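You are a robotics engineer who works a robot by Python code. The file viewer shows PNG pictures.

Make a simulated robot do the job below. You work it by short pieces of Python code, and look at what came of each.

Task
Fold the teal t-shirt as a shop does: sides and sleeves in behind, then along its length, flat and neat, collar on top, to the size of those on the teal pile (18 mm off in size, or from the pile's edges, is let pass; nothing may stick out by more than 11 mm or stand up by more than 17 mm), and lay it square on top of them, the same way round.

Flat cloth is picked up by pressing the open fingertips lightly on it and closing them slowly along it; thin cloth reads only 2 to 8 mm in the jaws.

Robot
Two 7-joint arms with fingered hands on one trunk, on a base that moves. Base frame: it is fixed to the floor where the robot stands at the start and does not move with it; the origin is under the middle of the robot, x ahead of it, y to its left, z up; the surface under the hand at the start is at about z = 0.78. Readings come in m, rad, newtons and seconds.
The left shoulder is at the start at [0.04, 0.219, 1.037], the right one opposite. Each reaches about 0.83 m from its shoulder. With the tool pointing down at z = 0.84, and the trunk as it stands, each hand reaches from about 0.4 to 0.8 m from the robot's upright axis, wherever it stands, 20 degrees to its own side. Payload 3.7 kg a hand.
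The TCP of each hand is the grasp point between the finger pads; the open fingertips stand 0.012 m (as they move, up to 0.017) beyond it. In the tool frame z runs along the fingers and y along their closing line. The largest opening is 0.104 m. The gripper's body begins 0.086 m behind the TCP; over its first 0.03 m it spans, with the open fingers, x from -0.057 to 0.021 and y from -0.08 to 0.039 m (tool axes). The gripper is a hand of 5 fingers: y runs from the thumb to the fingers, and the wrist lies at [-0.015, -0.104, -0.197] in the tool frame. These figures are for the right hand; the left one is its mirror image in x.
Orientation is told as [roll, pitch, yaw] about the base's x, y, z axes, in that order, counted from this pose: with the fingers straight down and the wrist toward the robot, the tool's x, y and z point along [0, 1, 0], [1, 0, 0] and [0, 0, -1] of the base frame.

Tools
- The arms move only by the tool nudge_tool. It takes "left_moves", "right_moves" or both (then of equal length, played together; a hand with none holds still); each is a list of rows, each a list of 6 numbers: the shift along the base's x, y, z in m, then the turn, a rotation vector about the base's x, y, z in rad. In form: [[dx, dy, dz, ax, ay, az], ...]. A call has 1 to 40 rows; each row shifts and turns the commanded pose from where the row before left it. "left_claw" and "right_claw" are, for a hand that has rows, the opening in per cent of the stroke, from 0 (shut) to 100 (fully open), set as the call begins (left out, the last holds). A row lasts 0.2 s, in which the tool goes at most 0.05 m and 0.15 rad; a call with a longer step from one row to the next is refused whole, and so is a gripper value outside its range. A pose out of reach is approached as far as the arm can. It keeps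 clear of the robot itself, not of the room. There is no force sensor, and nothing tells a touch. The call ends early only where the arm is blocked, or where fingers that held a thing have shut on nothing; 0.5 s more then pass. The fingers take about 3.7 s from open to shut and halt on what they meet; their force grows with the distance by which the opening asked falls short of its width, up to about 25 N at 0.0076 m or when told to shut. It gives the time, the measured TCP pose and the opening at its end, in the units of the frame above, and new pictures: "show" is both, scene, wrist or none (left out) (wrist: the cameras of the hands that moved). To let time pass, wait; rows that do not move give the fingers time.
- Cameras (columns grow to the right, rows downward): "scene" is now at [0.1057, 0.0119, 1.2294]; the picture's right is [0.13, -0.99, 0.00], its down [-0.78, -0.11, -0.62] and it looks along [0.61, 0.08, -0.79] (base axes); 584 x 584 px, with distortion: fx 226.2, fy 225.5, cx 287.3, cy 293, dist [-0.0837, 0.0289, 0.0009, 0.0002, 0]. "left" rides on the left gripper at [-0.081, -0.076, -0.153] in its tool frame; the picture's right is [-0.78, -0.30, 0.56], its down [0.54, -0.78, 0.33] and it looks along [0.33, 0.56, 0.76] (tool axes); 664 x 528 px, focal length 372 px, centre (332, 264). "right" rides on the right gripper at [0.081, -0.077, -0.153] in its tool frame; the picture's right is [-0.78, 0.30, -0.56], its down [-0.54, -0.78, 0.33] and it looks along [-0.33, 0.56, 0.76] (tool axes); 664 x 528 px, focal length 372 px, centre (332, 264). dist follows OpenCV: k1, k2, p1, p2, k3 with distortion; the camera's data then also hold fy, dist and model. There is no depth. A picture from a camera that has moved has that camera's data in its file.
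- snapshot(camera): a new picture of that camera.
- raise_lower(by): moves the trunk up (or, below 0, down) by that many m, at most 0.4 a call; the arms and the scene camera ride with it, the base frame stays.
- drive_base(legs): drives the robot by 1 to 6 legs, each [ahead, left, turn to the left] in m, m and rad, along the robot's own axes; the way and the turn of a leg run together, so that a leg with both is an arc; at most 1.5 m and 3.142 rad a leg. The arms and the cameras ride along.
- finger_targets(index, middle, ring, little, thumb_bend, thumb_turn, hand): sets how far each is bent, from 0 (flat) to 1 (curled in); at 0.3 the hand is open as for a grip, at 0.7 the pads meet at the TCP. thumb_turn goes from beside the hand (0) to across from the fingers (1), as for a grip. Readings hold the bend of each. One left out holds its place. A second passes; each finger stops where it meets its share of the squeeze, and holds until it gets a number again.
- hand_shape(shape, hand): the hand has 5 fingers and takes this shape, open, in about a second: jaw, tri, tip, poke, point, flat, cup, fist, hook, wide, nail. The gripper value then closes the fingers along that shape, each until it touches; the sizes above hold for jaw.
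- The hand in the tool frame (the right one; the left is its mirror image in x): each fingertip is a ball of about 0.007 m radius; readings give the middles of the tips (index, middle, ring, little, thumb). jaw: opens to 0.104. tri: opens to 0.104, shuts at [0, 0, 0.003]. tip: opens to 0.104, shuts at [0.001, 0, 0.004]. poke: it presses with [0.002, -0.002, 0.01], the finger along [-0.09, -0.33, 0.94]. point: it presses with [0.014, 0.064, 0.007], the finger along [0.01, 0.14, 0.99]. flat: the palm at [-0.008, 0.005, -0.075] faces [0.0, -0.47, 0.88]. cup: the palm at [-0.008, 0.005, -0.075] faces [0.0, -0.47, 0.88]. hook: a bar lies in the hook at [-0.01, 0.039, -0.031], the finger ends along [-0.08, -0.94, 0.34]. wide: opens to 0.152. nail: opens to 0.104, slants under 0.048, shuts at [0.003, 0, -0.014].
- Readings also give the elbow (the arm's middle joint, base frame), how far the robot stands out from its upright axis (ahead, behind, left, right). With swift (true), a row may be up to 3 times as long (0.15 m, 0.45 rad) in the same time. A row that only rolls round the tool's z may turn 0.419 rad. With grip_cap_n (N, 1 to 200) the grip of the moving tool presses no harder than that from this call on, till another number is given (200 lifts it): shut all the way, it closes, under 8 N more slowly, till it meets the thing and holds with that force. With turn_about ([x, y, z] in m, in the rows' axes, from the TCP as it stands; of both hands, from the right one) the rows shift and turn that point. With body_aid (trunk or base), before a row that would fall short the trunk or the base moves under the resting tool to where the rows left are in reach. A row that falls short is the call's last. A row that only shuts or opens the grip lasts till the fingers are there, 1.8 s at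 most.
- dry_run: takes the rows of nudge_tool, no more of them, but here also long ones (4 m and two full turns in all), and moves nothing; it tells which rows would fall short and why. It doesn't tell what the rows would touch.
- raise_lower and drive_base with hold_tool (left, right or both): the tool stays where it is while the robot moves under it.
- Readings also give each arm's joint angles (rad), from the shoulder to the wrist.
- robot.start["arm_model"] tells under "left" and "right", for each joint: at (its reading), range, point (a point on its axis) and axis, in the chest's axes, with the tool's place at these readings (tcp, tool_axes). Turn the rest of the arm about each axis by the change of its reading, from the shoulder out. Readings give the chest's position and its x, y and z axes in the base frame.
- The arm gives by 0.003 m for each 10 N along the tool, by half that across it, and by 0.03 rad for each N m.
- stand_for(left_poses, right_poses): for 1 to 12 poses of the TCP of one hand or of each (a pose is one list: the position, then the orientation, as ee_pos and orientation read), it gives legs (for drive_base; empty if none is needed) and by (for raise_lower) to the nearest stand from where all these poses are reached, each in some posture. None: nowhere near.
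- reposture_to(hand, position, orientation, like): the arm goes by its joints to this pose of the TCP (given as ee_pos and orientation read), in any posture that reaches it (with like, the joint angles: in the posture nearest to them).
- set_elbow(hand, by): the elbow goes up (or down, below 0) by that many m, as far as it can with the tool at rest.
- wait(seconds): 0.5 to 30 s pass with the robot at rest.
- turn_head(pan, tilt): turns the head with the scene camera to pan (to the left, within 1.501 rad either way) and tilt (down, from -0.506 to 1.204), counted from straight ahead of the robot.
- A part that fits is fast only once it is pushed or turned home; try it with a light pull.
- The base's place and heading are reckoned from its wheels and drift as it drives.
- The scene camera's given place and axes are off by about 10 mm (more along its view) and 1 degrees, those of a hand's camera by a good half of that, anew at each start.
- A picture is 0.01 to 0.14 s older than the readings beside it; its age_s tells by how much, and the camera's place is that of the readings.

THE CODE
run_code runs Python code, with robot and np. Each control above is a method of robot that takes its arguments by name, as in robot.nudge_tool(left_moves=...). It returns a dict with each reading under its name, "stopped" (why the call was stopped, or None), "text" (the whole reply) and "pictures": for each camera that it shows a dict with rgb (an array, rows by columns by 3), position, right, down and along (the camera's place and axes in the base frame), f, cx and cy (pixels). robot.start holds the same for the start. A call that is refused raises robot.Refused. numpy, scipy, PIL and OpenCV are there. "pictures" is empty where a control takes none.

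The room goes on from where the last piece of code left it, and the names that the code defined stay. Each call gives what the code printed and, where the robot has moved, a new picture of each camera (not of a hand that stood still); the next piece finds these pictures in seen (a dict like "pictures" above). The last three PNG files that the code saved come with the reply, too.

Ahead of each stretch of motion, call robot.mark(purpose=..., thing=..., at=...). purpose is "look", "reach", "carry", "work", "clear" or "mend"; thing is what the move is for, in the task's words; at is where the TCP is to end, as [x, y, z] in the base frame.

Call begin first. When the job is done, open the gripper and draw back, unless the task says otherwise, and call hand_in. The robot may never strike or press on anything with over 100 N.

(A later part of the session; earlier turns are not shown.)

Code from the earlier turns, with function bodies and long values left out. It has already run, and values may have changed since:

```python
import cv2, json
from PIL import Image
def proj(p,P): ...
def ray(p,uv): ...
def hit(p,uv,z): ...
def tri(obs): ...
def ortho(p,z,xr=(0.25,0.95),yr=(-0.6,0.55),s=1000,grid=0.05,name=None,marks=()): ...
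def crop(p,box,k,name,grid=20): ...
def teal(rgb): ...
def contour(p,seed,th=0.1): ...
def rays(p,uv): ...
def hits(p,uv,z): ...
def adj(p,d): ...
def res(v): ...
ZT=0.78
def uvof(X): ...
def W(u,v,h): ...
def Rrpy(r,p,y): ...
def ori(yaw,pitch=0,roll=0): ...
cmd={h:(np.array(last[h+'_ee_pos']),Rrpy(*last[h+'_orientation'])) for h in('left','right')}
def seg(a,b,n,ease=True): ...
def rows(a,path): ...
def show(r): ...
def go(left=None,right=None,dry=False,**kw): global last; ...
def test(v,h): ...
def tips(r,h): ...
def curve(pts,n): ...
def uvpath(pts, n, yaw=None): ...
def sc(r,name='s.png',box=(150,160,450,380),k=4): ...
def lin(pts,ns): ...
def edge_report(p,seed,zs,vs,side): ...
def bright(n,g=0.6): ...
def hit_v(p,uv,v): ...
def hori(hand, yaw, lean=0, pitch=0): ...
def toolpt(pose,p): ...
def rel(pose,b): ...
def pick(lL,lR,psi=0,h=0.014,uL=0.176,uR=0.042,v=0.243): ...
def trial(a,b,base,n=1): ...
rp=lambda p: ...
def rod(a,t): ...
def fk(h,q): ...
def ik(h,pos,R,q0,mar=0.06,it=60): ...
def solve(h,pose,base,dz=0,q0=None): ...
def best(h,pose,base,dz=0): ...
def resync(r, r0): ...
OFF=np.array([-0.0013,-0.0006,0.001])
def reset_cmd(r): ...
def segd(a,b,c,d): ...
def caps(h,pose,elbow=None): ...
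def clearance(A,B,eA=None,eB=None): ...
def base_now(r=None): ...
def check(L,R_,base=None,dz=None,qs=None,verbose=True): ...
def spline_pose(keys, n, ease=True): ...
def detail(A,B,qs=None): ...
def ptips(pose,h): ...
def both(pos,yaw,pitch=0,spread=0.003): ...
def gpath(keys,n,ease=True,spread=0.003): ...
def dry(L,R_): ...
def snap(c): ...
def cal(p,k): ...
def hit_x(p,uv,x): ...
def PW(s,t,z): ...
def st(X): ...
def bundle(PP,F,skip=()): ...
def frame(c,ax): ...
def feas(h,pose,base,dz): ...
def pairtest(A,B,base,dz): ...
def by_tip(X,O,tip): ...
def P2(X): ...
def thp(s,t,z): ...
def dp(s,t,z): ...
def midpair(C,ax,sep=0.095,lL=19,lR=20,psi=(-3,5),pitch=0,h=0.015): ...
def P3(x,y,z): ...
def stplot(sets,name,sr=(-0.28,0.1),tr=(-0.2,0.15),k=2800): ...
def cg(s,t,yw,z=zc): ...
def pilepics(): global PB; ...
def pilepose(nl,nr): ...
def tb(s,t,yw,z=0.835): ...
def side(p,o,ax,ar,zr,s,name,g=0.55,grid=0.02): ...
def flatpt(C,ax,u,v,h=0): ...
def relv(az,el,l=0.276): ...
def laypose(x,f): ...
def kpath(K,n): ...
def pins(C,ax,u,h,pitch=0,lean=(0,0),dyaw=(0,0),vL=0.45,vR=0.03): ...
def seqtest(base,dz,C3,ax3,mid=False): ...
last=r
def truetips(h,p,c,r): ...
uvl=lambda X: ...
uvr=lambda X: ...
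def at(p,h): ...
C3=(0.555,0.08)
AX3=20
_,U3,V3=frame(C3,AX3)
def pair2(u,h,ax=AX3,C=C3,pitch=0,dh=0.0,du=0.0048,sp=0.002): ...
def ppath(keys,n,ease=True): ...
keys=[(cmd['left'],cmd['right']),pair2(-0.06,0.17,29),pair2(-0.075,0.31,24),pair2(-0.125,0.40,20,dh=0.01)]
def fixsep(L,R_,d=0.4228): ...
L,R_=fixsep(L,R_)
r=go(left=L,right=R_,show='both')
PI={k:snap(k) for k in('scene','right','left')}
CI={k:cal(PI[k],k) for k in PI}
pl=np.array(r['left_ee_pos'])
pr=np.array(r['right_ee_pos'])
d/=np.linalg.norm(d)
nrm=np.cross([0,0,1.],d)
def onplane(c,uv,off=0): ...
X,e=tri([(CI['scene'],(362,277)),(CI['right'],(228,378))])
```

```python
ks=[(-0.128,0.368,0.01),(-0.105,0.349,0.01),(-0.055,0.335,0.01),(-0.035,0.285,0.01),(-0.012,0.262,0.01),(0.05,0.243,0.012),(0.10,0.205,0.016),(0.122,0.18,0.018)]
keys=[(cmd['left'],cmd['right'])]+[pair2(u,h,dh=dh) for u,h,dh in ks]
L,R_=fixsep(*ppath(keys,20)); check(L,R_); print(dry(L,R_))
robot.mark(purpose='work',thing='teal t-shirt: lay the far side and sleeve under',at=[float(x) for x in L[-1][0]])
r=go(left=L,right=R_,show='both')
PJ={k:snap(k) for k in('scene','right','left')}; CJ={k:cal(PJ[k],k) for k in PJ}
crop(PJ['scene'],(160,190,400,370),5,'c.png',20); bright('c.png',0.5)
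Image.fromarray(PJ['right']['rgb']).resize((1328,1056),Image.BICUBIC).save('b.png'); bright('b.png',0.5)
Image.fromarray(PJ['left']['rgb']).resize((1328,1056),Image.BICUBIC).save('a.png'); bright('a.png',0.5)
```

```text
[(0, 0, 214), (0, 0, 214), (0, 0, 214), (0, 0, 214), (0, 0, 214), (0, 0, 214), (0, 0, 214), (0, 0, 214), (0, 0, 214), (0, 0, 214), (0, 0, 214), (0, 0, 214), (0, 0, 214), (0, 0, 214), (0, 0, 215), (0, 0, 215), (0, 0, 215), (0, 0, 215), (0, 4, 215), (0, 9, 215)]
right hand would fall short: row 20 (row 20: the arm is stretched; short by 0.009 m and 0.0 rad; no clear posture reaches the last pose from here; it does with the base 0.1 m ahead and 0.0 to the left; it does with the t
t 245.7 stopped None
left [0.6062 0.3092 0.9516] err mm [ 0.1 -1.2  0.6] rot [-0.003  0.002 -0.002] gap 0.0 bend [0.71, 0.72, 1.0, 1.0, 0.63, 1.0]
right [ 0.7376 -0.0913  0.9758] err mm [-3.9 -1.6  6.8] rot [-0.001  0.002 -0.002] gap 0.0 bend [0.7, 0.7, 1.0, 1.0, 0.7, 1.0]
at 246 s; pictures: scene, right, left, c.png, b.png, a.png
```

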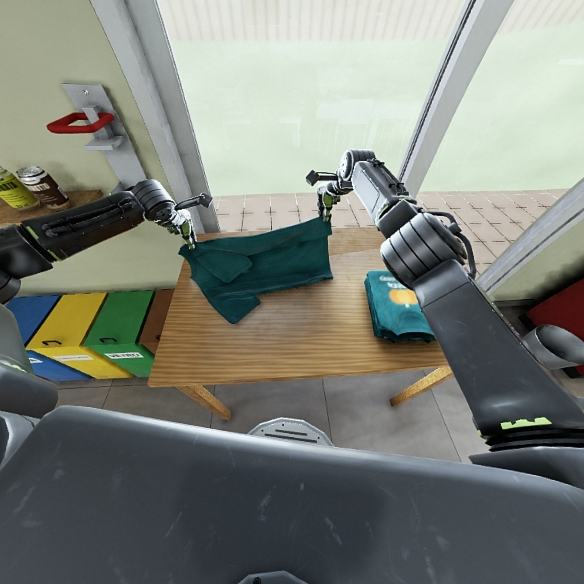

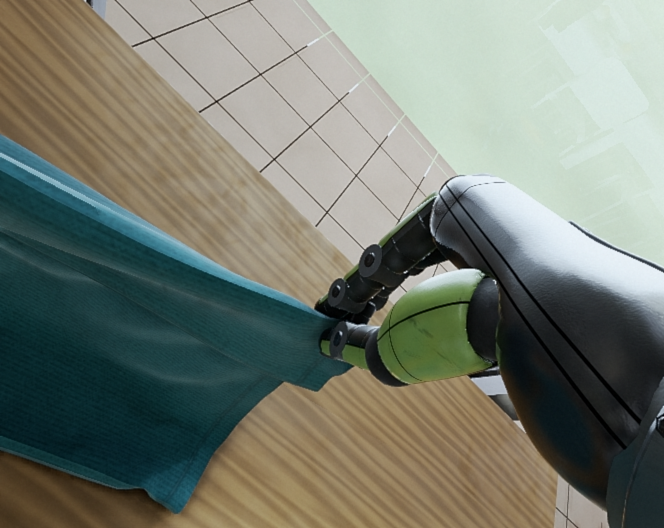

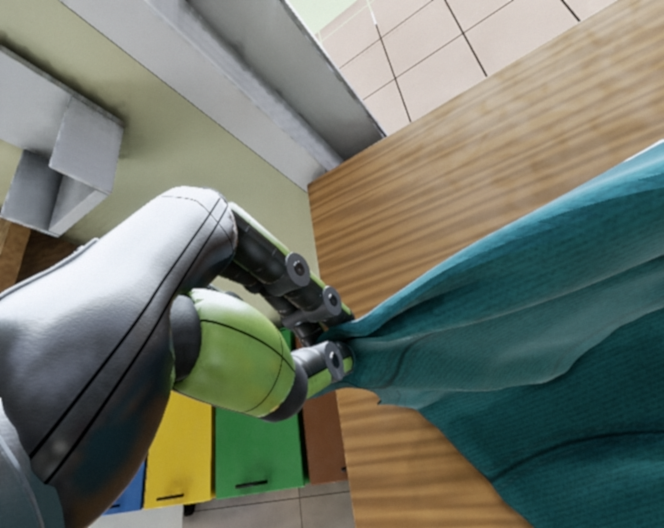

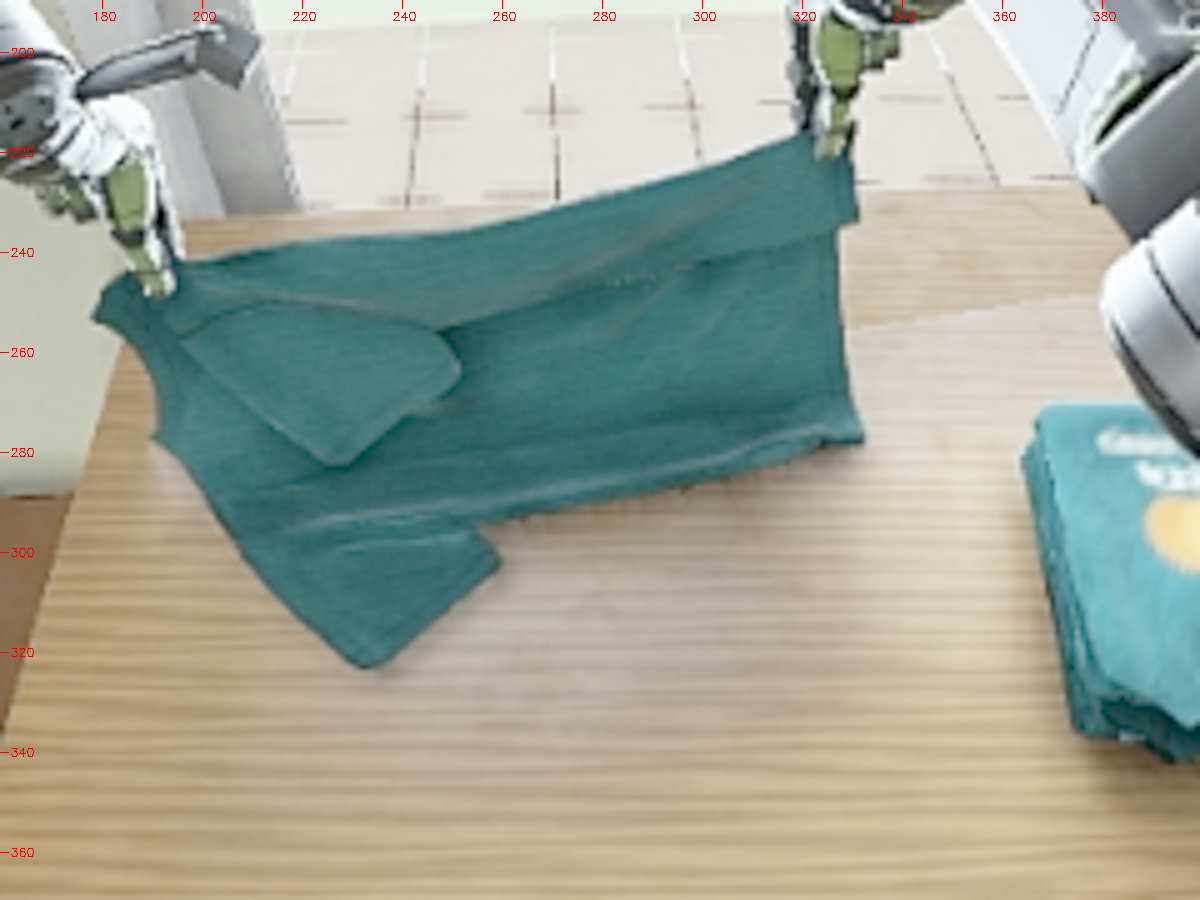

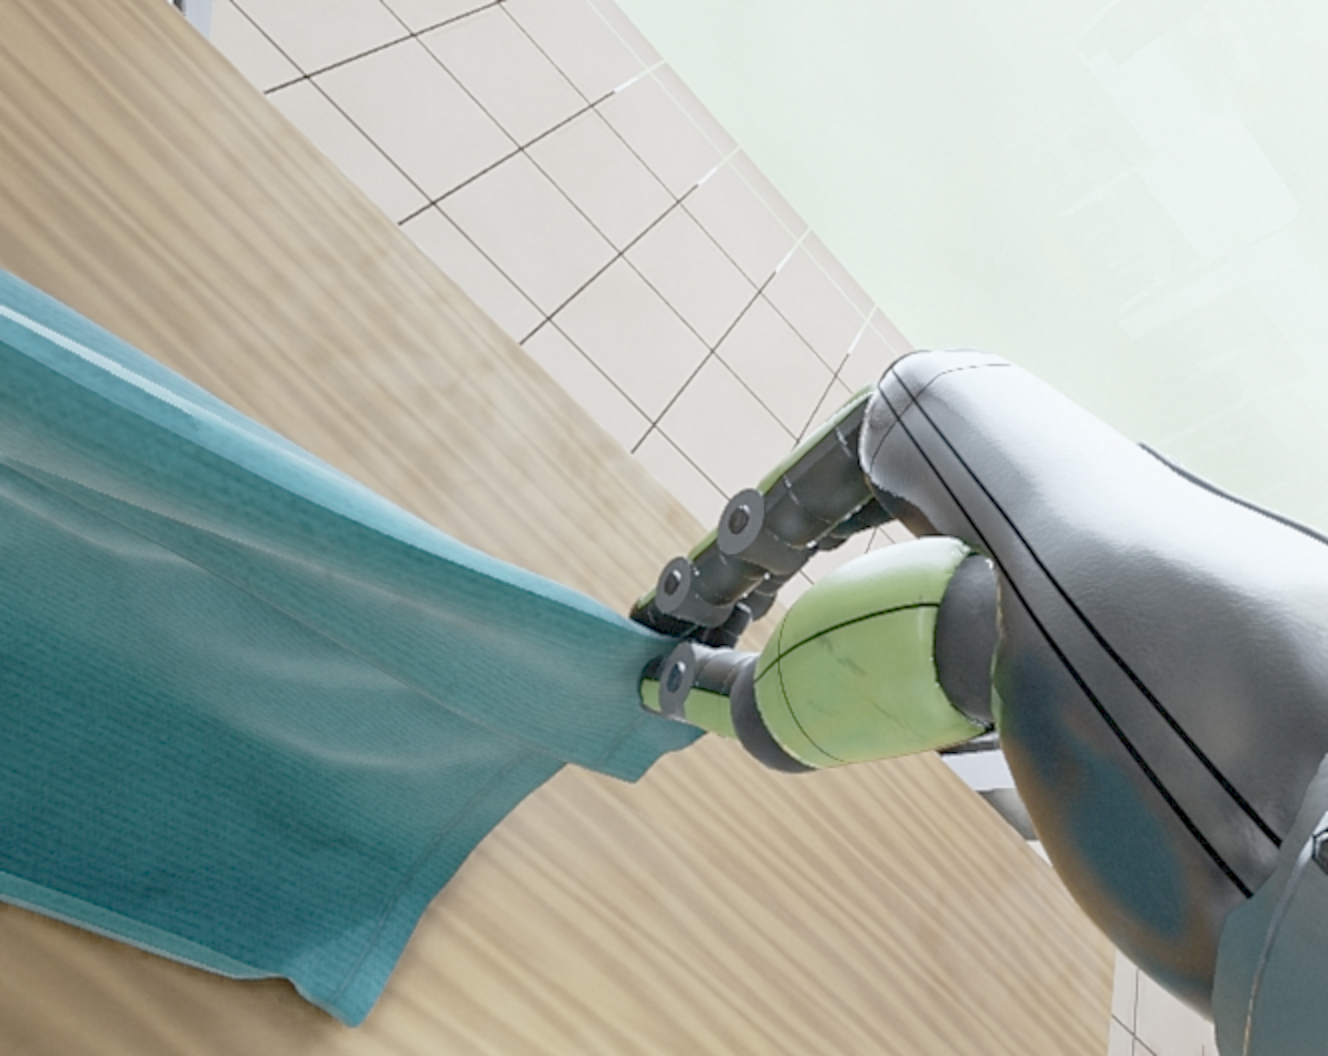

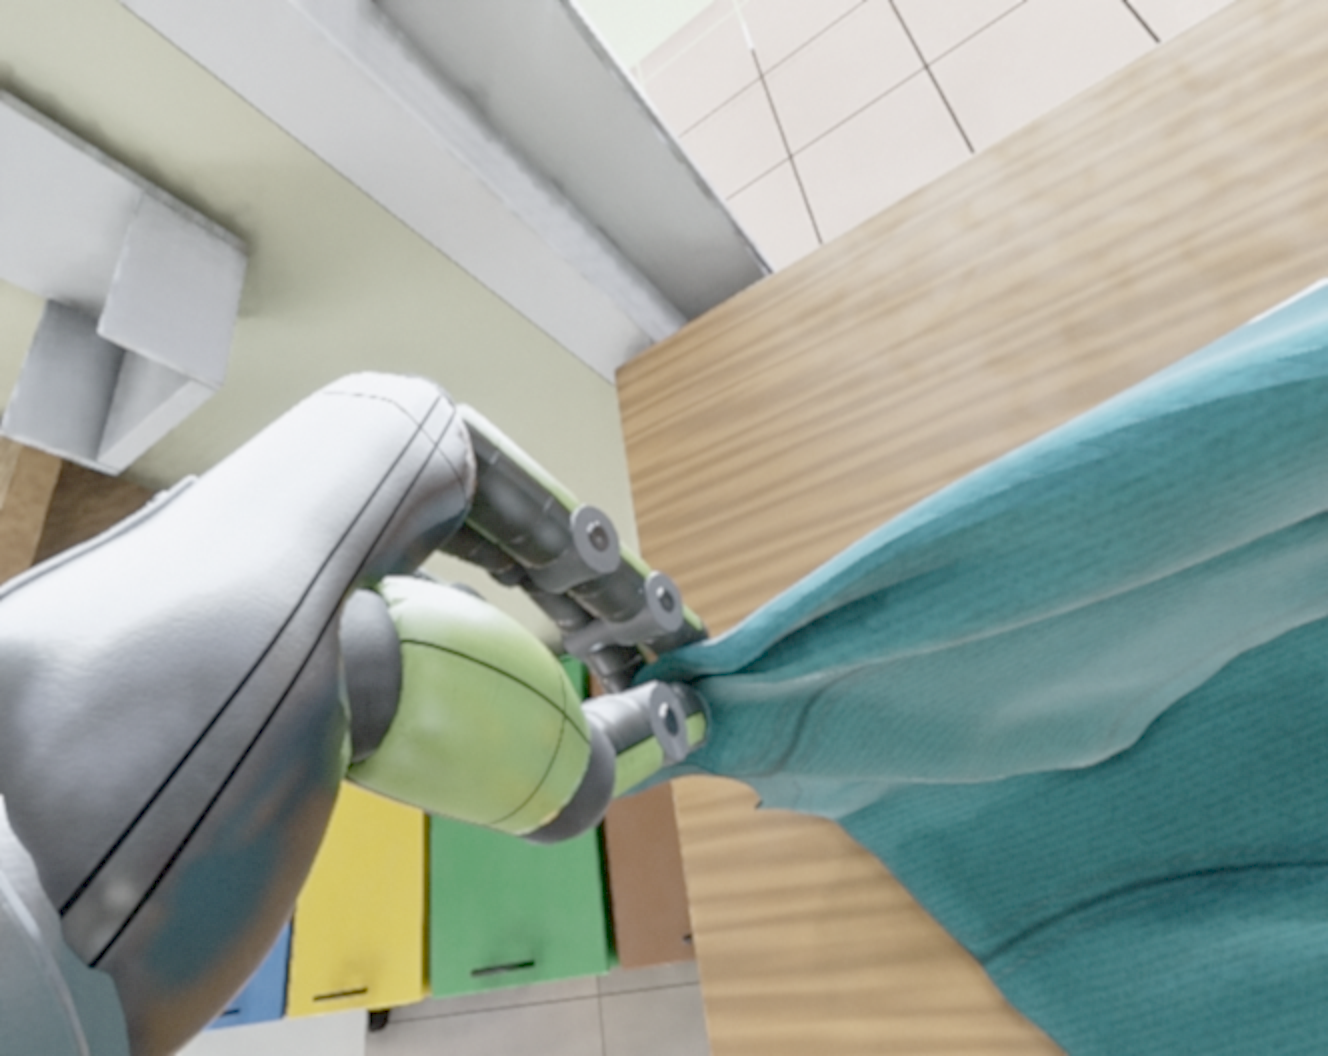

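```python
def uv3(X): d=np.asarray(X)-np.r_[C3,0]; return np.stack([d[...,:2]@U3[:2],d[...,:2]@V3[:2]+0.2475],-1)
def orthouv(c,z,name,ur=(-0.2,0.22),vr=(-0.08,0.56),s=2000,g=0.55,marks=()):
    us=np.arange(ur[1],ur[0],-1/s); vs=np.arange(vr[1],vr[0],-1/s); Uu,Vv=np.meshgrid(us,vs,indexing='ij')
    P=np.r_[C3,z]+Uu[...,None]*U3+(Vv[...,None]-0.2475)*V3
    q=proj(c,P).astype(np.float32); im=cv2.remap(np.ascontiguousarray(c['rgb']),q[...,0],q[...,1],cv2.INTER_CUBIC); im=(255*(im/255.)**g).astype(np.uint8); ov=im.copy()
    for u in np.arange(np.ceil(ur[0]/0.05)*0.05,ur[1],0.05): y=int((ur[1]-u)*s); cv2.line(ov,(0,y),(im.shape[1],y),(255,255,255),1); [cv2.putText(i,'%.2f'%u,(2,y-2),0,0.45,(255,0,0),1) for i in(im,ov)]
    for v in np.arange(np.ceil(vr[0]/0.05)*0.05,vr[1],0.05): x=int((vr[1]-v)*s); cv2.line(ov,(x,0),(x,im.shape[0]),(255,255,255),1); [cv2.putText(i,'%.2f'%v,(x+2,12),0,0.45,(255,0,0),1) for i in(im,ov)]
    im=cv2.addWeighted(im,0.65,ov,0.35,0)
    for m in marks: u,v=uv3(m); cv2.drawMarker(im,(int((vr[1]-v)*s),int((ur[1]-u)*s)),(255,0,255),cv2.MARKER_CROSS,12,1)
    Image.fromarray(im).save(name)
orthouv(CJ['scene'],0.784,'a.png'); orthouv(CJ['right'],0.784,'b.png'); orthouv(CJ['left'],0.784,'c.png')
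for n,k,uv in(('far hem','scene',(332.5,277.5)),('far hem','right',(179,513)),('edge','right',(120,489)),('edge','right',(5,451)),('edge','scene',(300,286)),('armpit','scene',(255,295)),('cuff','scene',(233,323.5)),('cufflow','scene',(260,302)),('seam','left',(495,482)),('seam','scene',(208,301))):
    print(n,k,uv3(hit(CJ[k],uv,0.784)).round(4))
print(uv3(np.array(r['left_ee_pos'])),uv3(np.array(r['right_ee_pos'])))
```

```text
far hem scene [0.0255 0.0019]
far hem right [0.0129 0.0054]
edge right [0.0152 0.0528]
edge right [0.0147 0.1293]
edge scene [0.0171 0.1265]
armpit scene [0.0181 0.2834]
cuff scene [-0.0732  0.3681]
cufflow scene [-0.0146  0.2728]
seam left [0.043  0.4436]
seam scene [0.0332 0.4378]
[0.12650328 0.44536612] [0.11299982 0.02407778]
at 246 s; pictures: a.png, b.png, c.png
```

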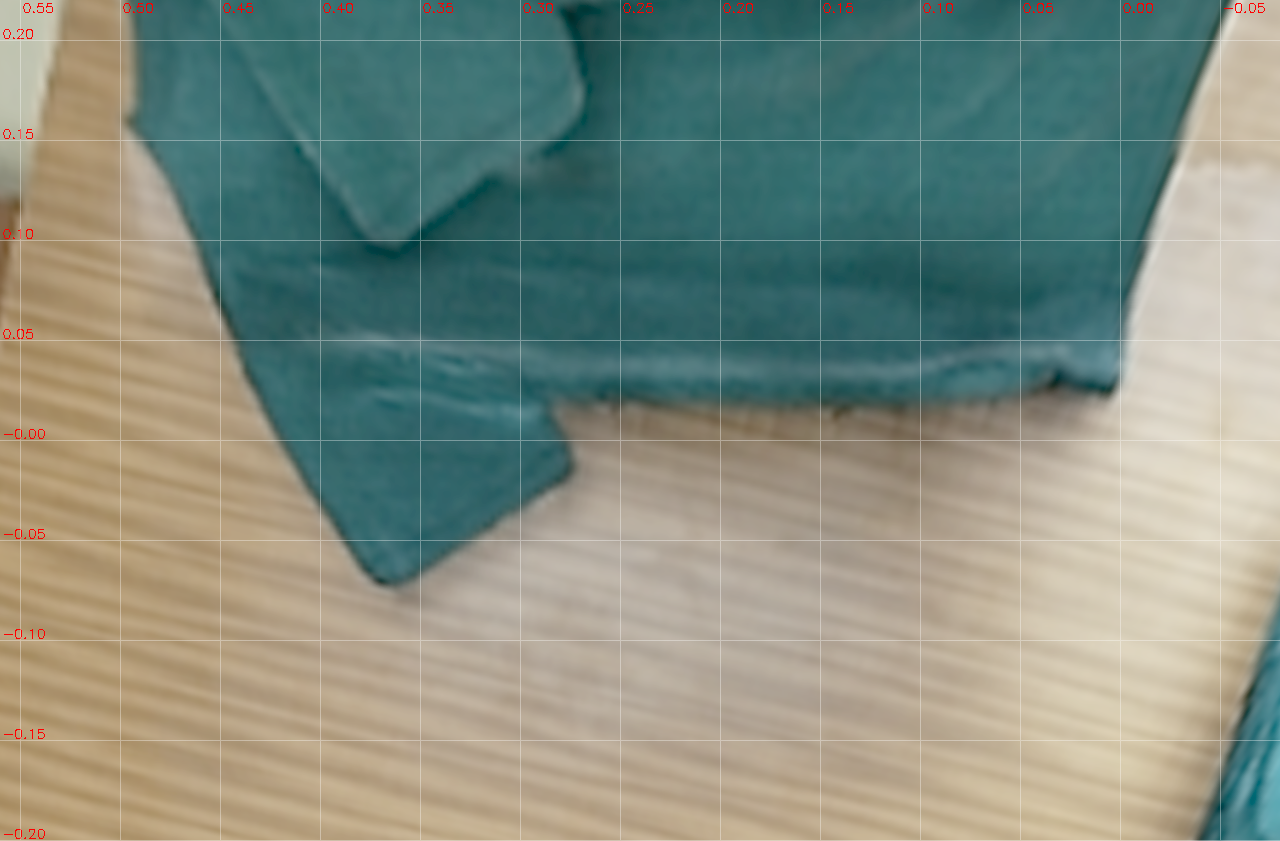

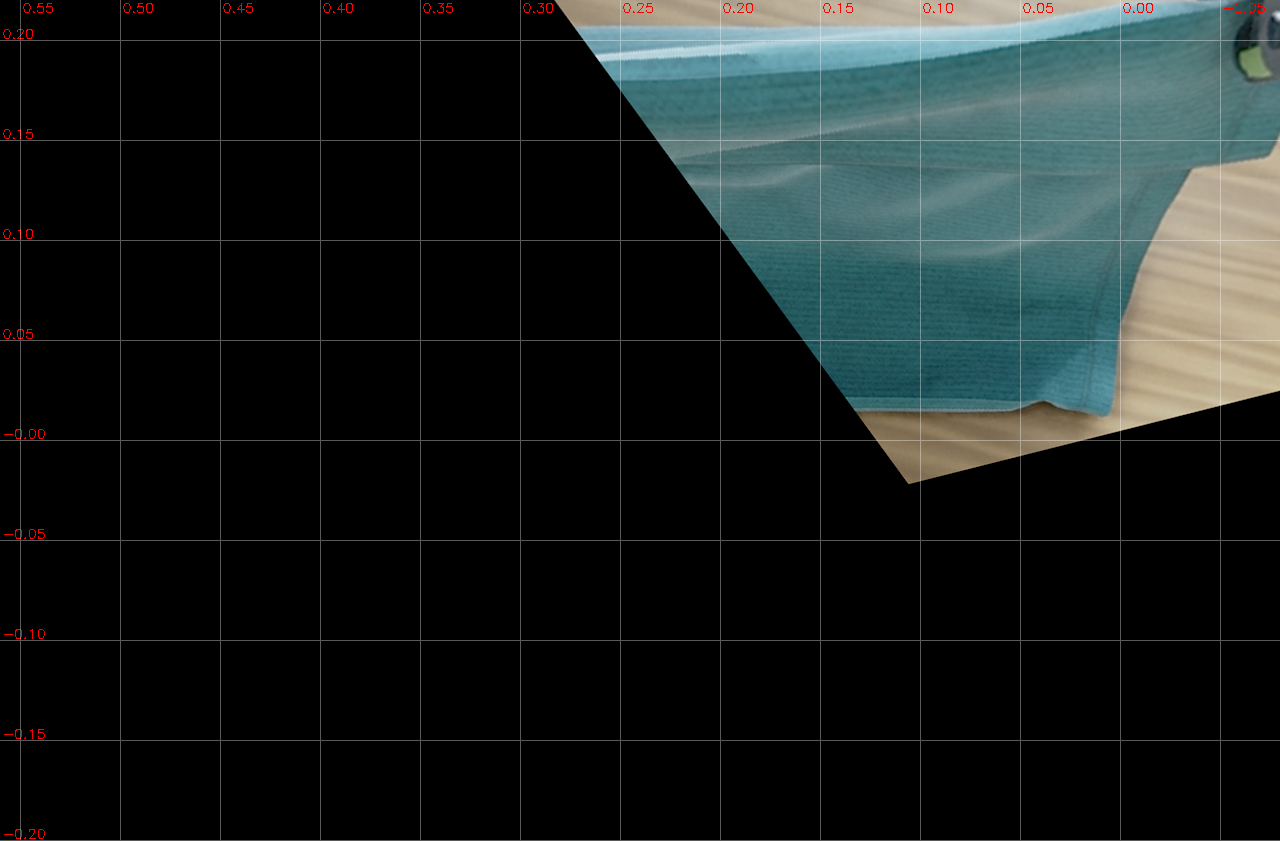

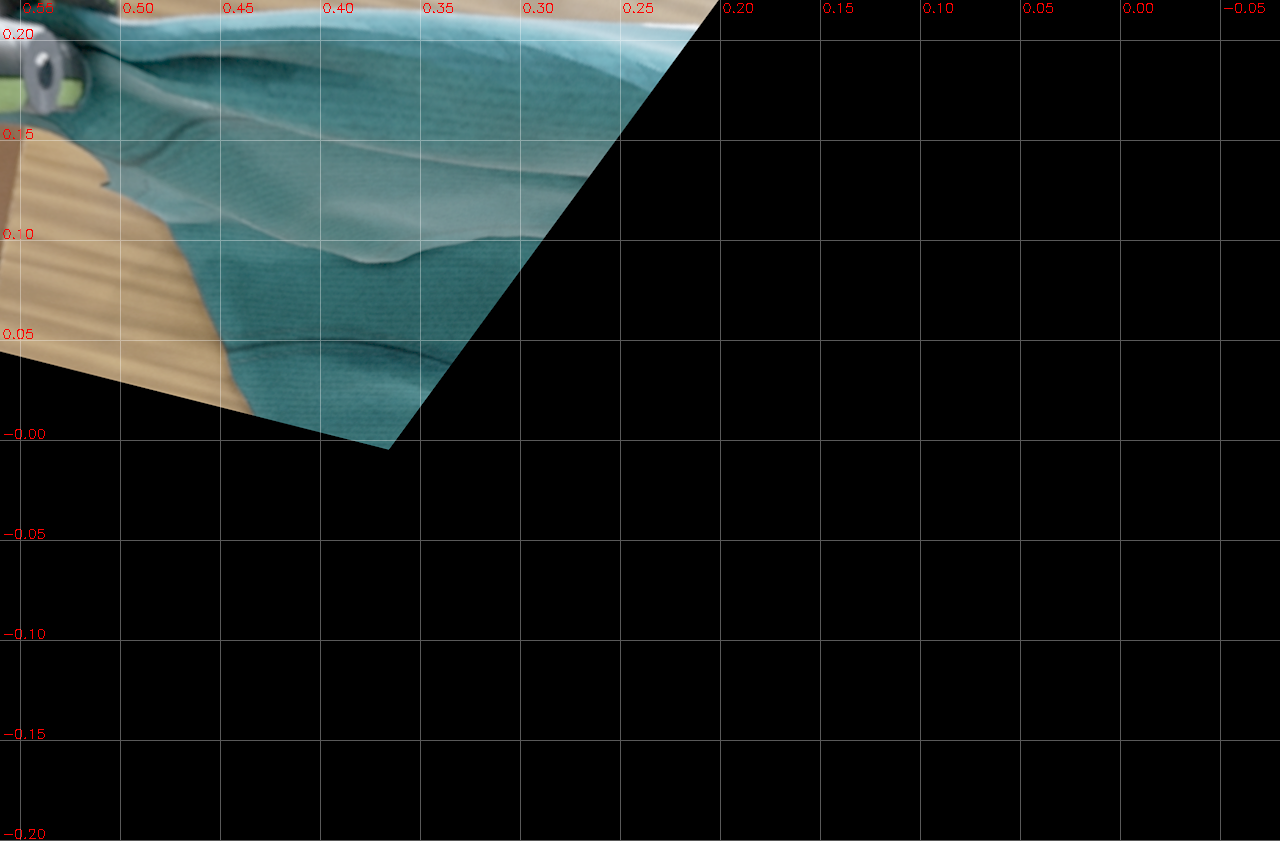

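```python
import inspect
cs=snap('scene'); cl=snap('left'); cr=snap('right')
def sv(c,name,g=0.6,k=1.5):
    im=(255*(c['rgb']/255.)**g).astype(np.uint8); Image.fromarray(cv2.resize(im,None,fx=k,fy=k,interpolation=cv2.INTER_CUBIC)).save(name)
sv(cs,'s.png',k=2); sv(cl,'l.png'); sv(cr,'r.png')
print(last['text'][:3000])
```

```text
time_s: 245.7
left_ee_pos: [0.6062, 0.3092, 0.9516]
left_orientation: [-0.002, 0.003, 0.347]
left_finger_gap: 0.0
left_shape: tri
left_bend: [0.71, 0.72, 1.0, 1.0, 0.63, 1.0]
left_fingertips: [[-0.0079, 0.0004, 0.0029], [0.0084, -0.0017, 0.0026], [0.0251, -0.004, -0.0658], [0.0365, -0.0056, -0.0719], [0.0, -0.016, 0.0037]]
left_joint angles: [1.504, 1.023, -1.576, 1.618, 0.958, -1.182, 1.126]
left_elbow: [0.2539, 0.4459, 1.171]
right_ee_pos: [0.7376, -0.0913, 0.9758]
right_orientation: [0.0, 0.002, 0.347]
right_finger_gap: 0.0
right_shape: tri
right_bend: [0.7, 0.7, 1.0, 1.0, 0.7, 1.0]
right_fingertips: [[0.0089, 0.0024, 0.003], [-0.0087, 0.0055, 0.004], [-0.0252, -0.0054, -0.0656], [-0.0363, -0.0058, -0.0718], [-0.0008, -0.0108, 0.0045]]
right_joint angles: [1.504, -0.138, -0.958, 0.192, 1.023, -0.974, -0.124]
right_elbow: [0.3531, -0.1981, 1.1741]
right hand out of reach, approached as far as the arm can: row 20 (row 20: the arm is stretched; short by 0.009 m and 0.0 rad)
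left joints allow a turn about the tool's z of: [1.92, -1.92]
right joints allow a turn about the tool's z of: [0.524, 0.0]
trunk travel left (down, up): [-0.42, 0.052]
robot x, y, heading: [0.0084, -0.0207, -0.05]
stands out: [0.78, 0.33, 0.54, 0.28]
chest position: [0.0128, -0.0204, 1.1824]
chest axes: [[0.9988, -0.0486, -0.0034], [0.0485, 0.9988, -0.0017], [0.0035, 0.0016, 1.0]]
head pan, tilt: [0.134, 0.902]
at 246 s; pictures: s.png, l.png, r.png
```

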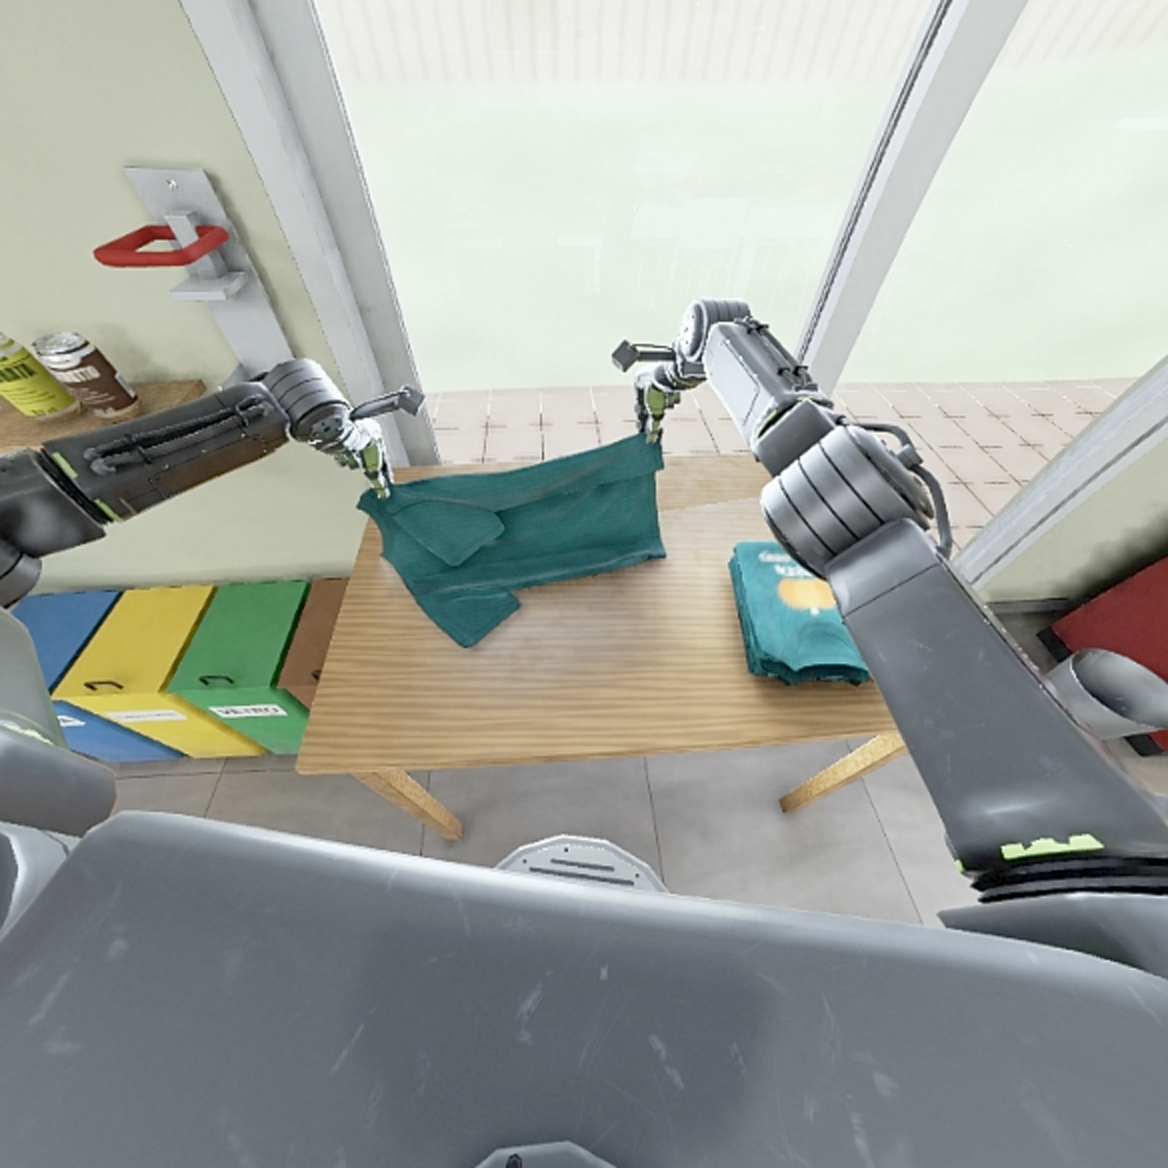

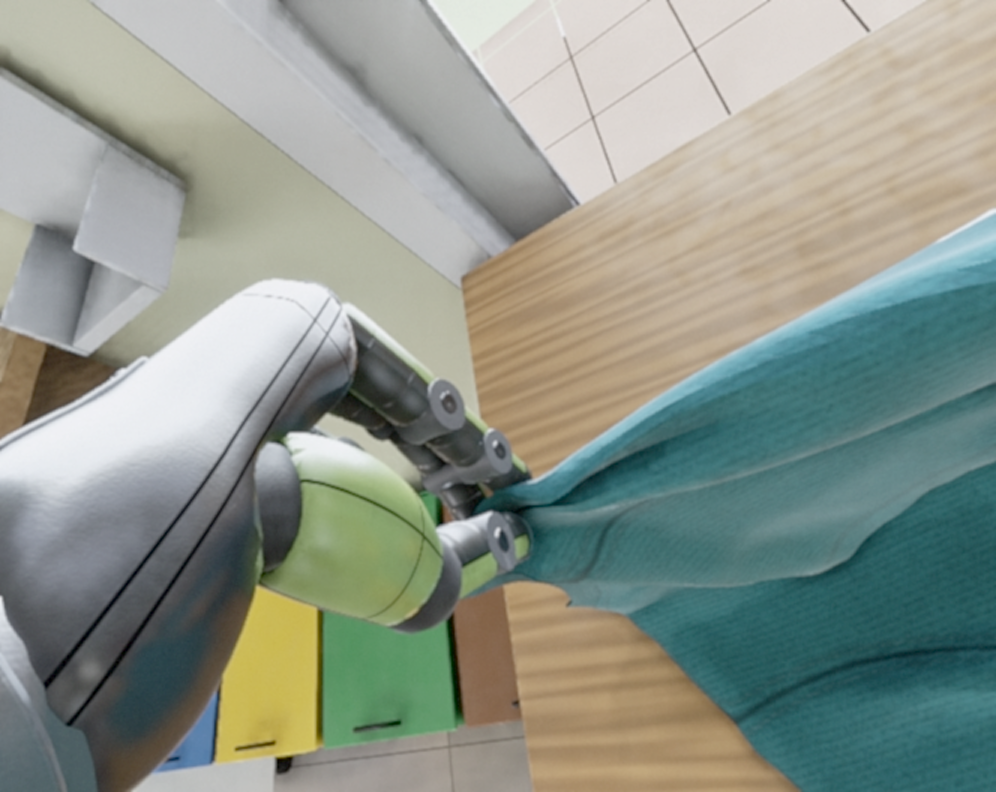

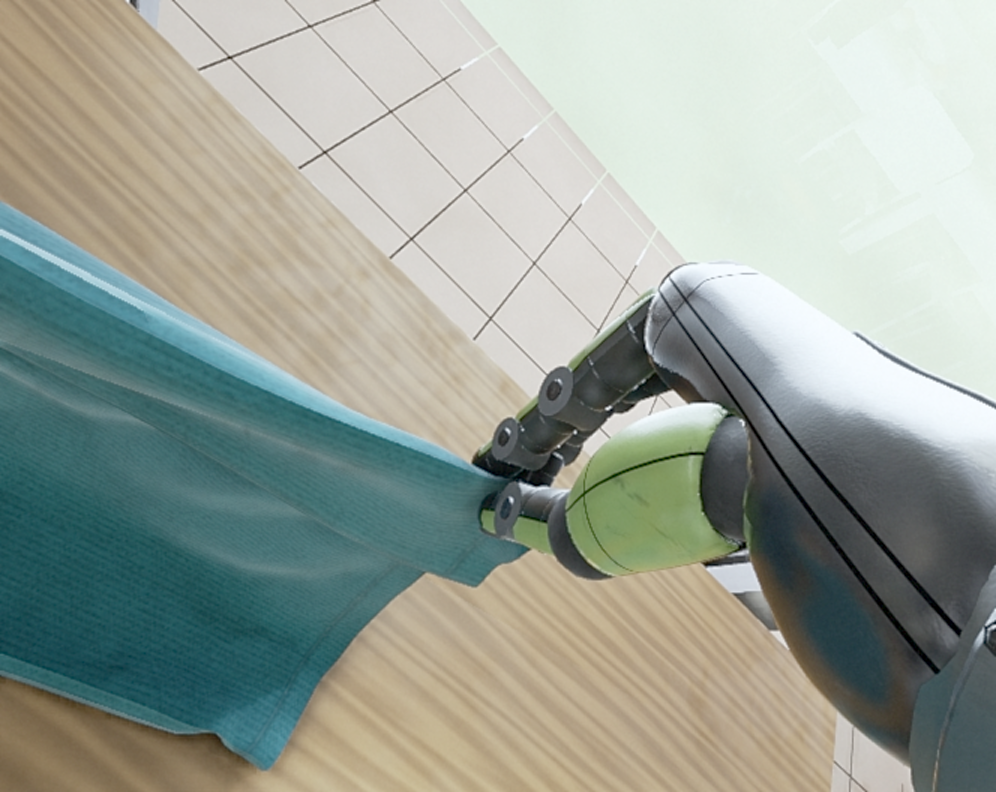

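```python
print(ZT,OFF)
S=cal(cs,'scene')
orthouv(S,ZT+0.002,'o.png',ur=(-0.15,0.3))
try:
    orthouv(cal(cr,'right'),ZT+0.002,'or.png',ur=(-0.15,0.3))
    orthouv(cal(cl,'left'),ZT+0.002,'ol.png',ur=(-0.15,0.3))
except Exception as e: print(e)
```

```text
0.78 [-0.0013 -0.0006  0.001 ]
at 246 s; pictures: o.png, or.png, ol.png
```

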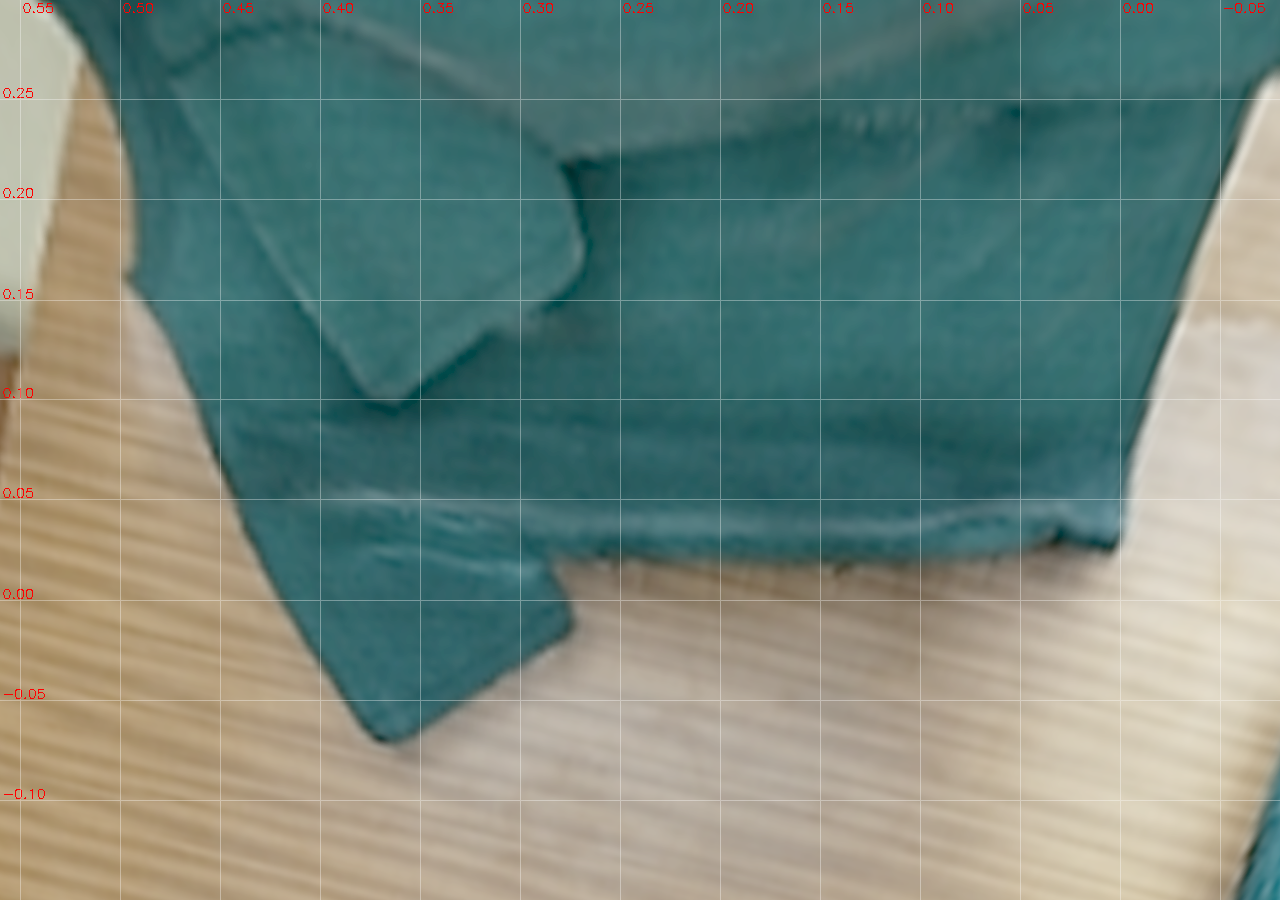

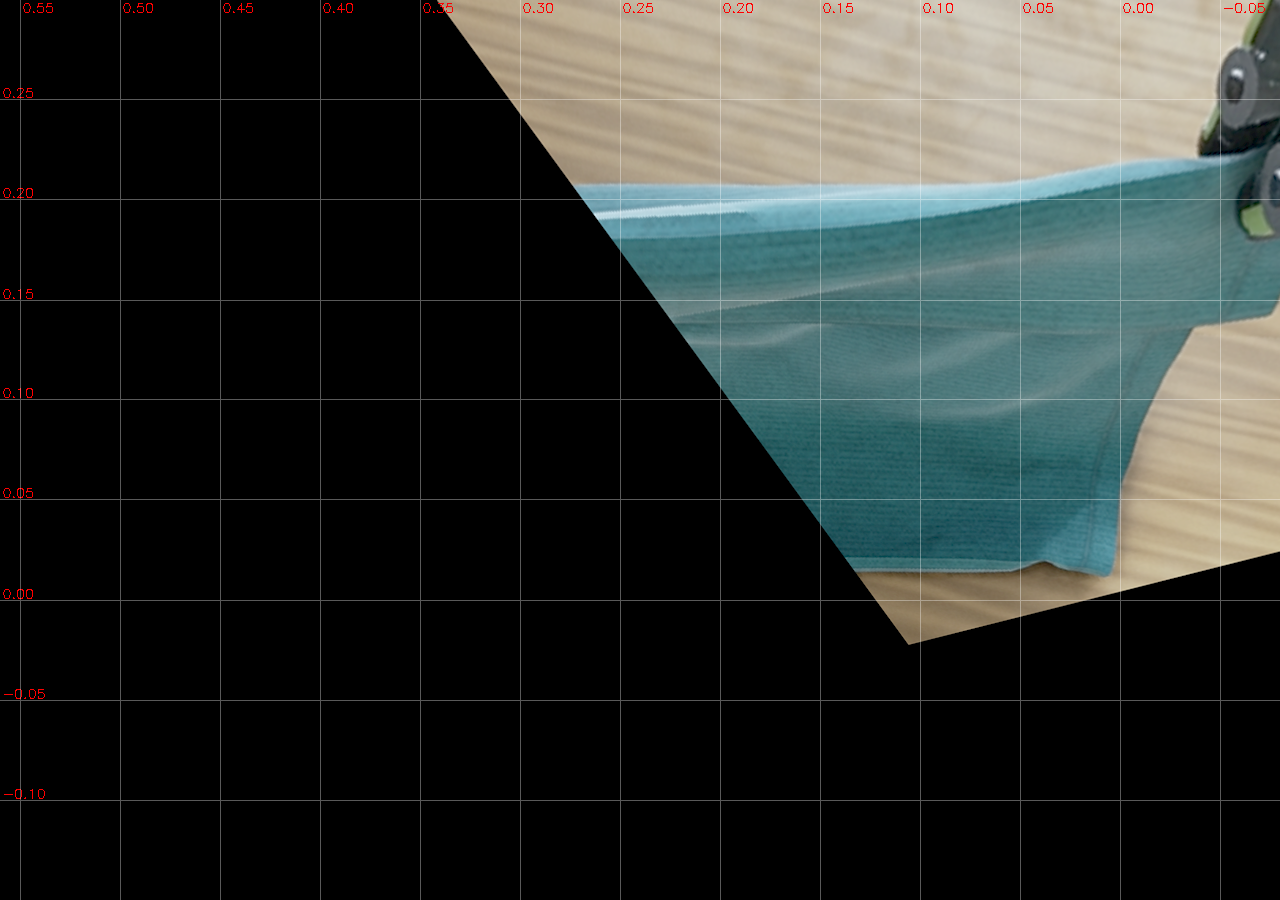

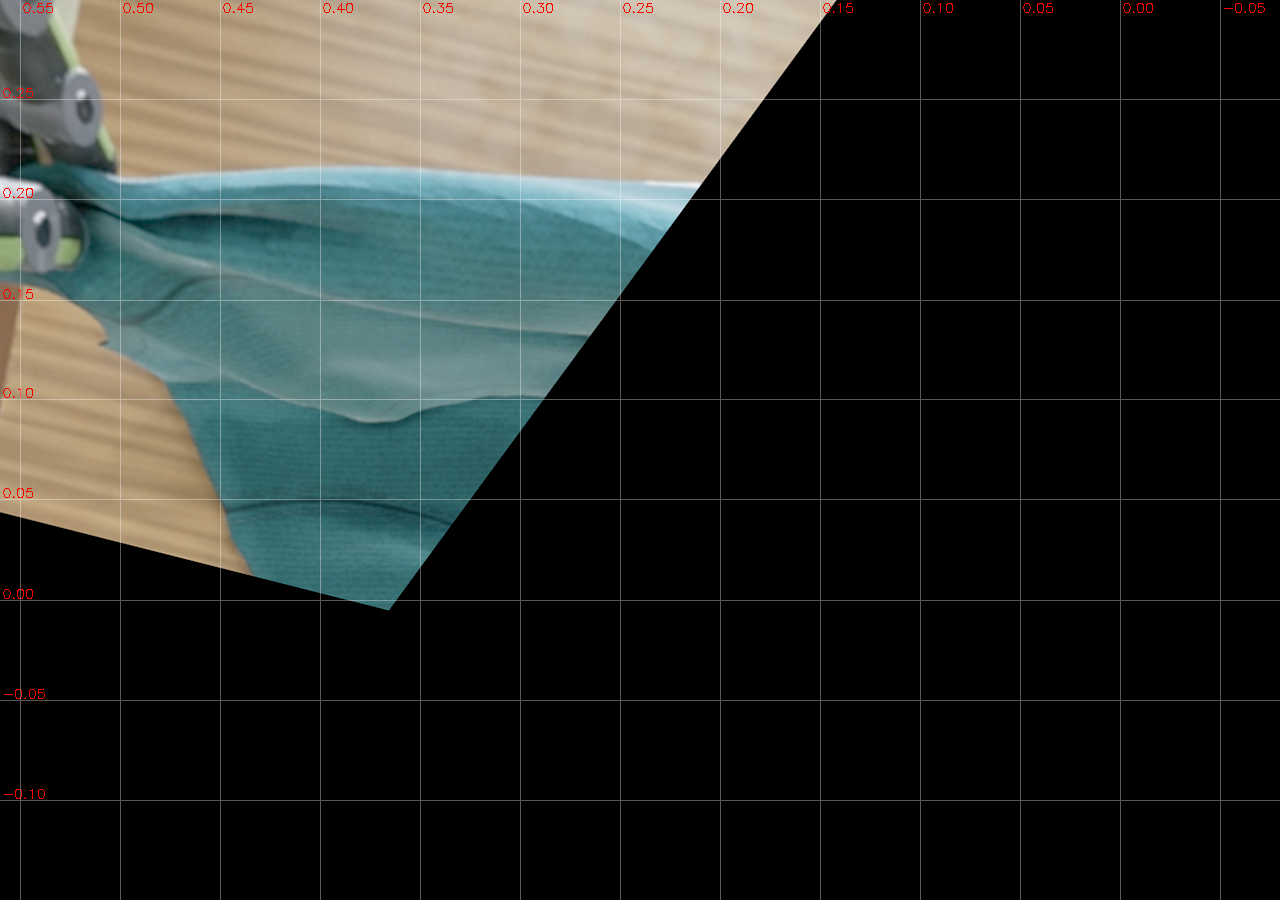

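```python
cmd['right']=(np.array(last['right_ee_pos'])-np.array([-0.001,-0.0013,0.001]),hori('right',AX3))
k0=(cmd['left'],cmd['right'])
keys=[k0,pair2(0.085,0.168,dh=0.014,du=0.007),pair2(0.028,0.148,dh=0.010,du=0.009),pair2(0.0,0.083,dh=0.004,du=0.012),pair2(-0.060,0.06,du=0.015),pair2(-0.072,0.028,du=0.015)]
L,R_=ppath(keys,26); L,R_=fixsep(L,R_)
print(dry(L,R_))
for a,b in zip(L[::3],R_[::3]): print(uv3(a[0]).round(3),round(a[0][2]-ZT,3),uv3(b[0]).round(3),round(b[0][2]-ZT,3),np.linalg.norm(a[0]-b[0]).round(4))
```

```text
every row is in reach
[0.122 0.447] 0.17 [0.109 0.025] 0.192 0.4227
[0.101 0.447] 0.164 [0.088 0.024] 0.18 0.4228
[0.072 0.447] 0.156 [0.056 0.024] 0.168 0.4228
[0.039 0.447] 0.145 [0.022 0.024] 0.155 0.4228
[0.025 0.447] 0.114 [0.004 0.024] 0.121 0.4228
[0.011 0.446] 0.08 [-0.013  0.024] 0.084 0.4228
[-0.022  0.446] 0.07 [-0.05   0.024] 0.071 0.4228
[-0.047  0.446] 0.058 [-0.077  0.025] 0.058 0.4228
[-0.056  0.446] 0.035 [-0.086  0.025] 0.035 0.4228
at 246 s; pictures: scene
```

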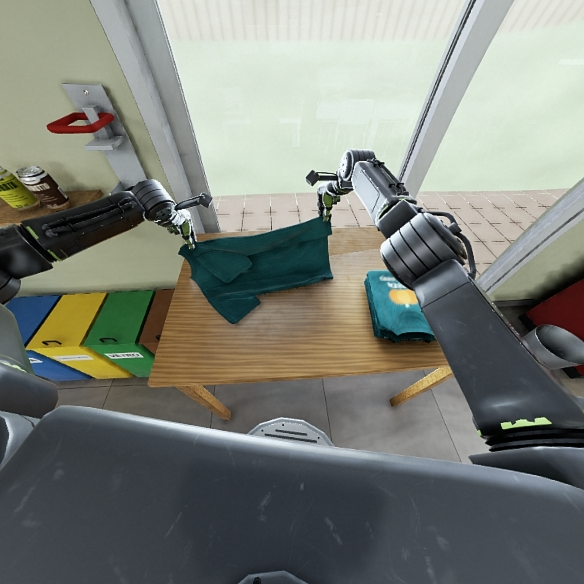

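```python
robot.mark(purpose='work',thing='teal t-shirt (sides and sleeves in behind)',at=[float(x) for x in L[-1][0]])
r=go(L,R_,show='both') if False else None
a=dict(left_moves=rows(cmd['left'],L),right_moves=rows(cmd['right'],R_))
r=robot.nudge_tool(**a,show='both'); last=r; cmd['left']=L[-1]; cmd['right']=R_[-1]; show(r)
cs=snap('scene'); cl=snap('left'); cr=snap('right')
orthouv(cal(cs,'scene'),ZT+0.006,'o.png',ur=(-0.17,0.2))
orthouv(cal(cr,'right'),ZT+0.006,'or.png',ur=(-0.17,0.2))
orthouv(cal(cl,'left'),ZT+0.006,'ol.png',ur=(-0.17,0.2))
```

```text
t 251.5 stopped None
left [0.4329 0.2461 0.809 ] err mm [-0.5 -1.2  1. ] rot [ 0.001  0.003 -0.   ] gap 0.0 bend [0.71, 0.72, 1.0, 1.0, 0.63, 1.0]
right [ 0.5455 -0.1625  0.8093] err mm [-4.1 -3.2  1.3] rot [-0.003  0.002 -0.005] gap 0.0 bend [0.7, 0.7, 1.0, 1.0, 0.7, 1.0]
at 252 s; pictures: scene, right, left, o.png, or.png, ol.png
```

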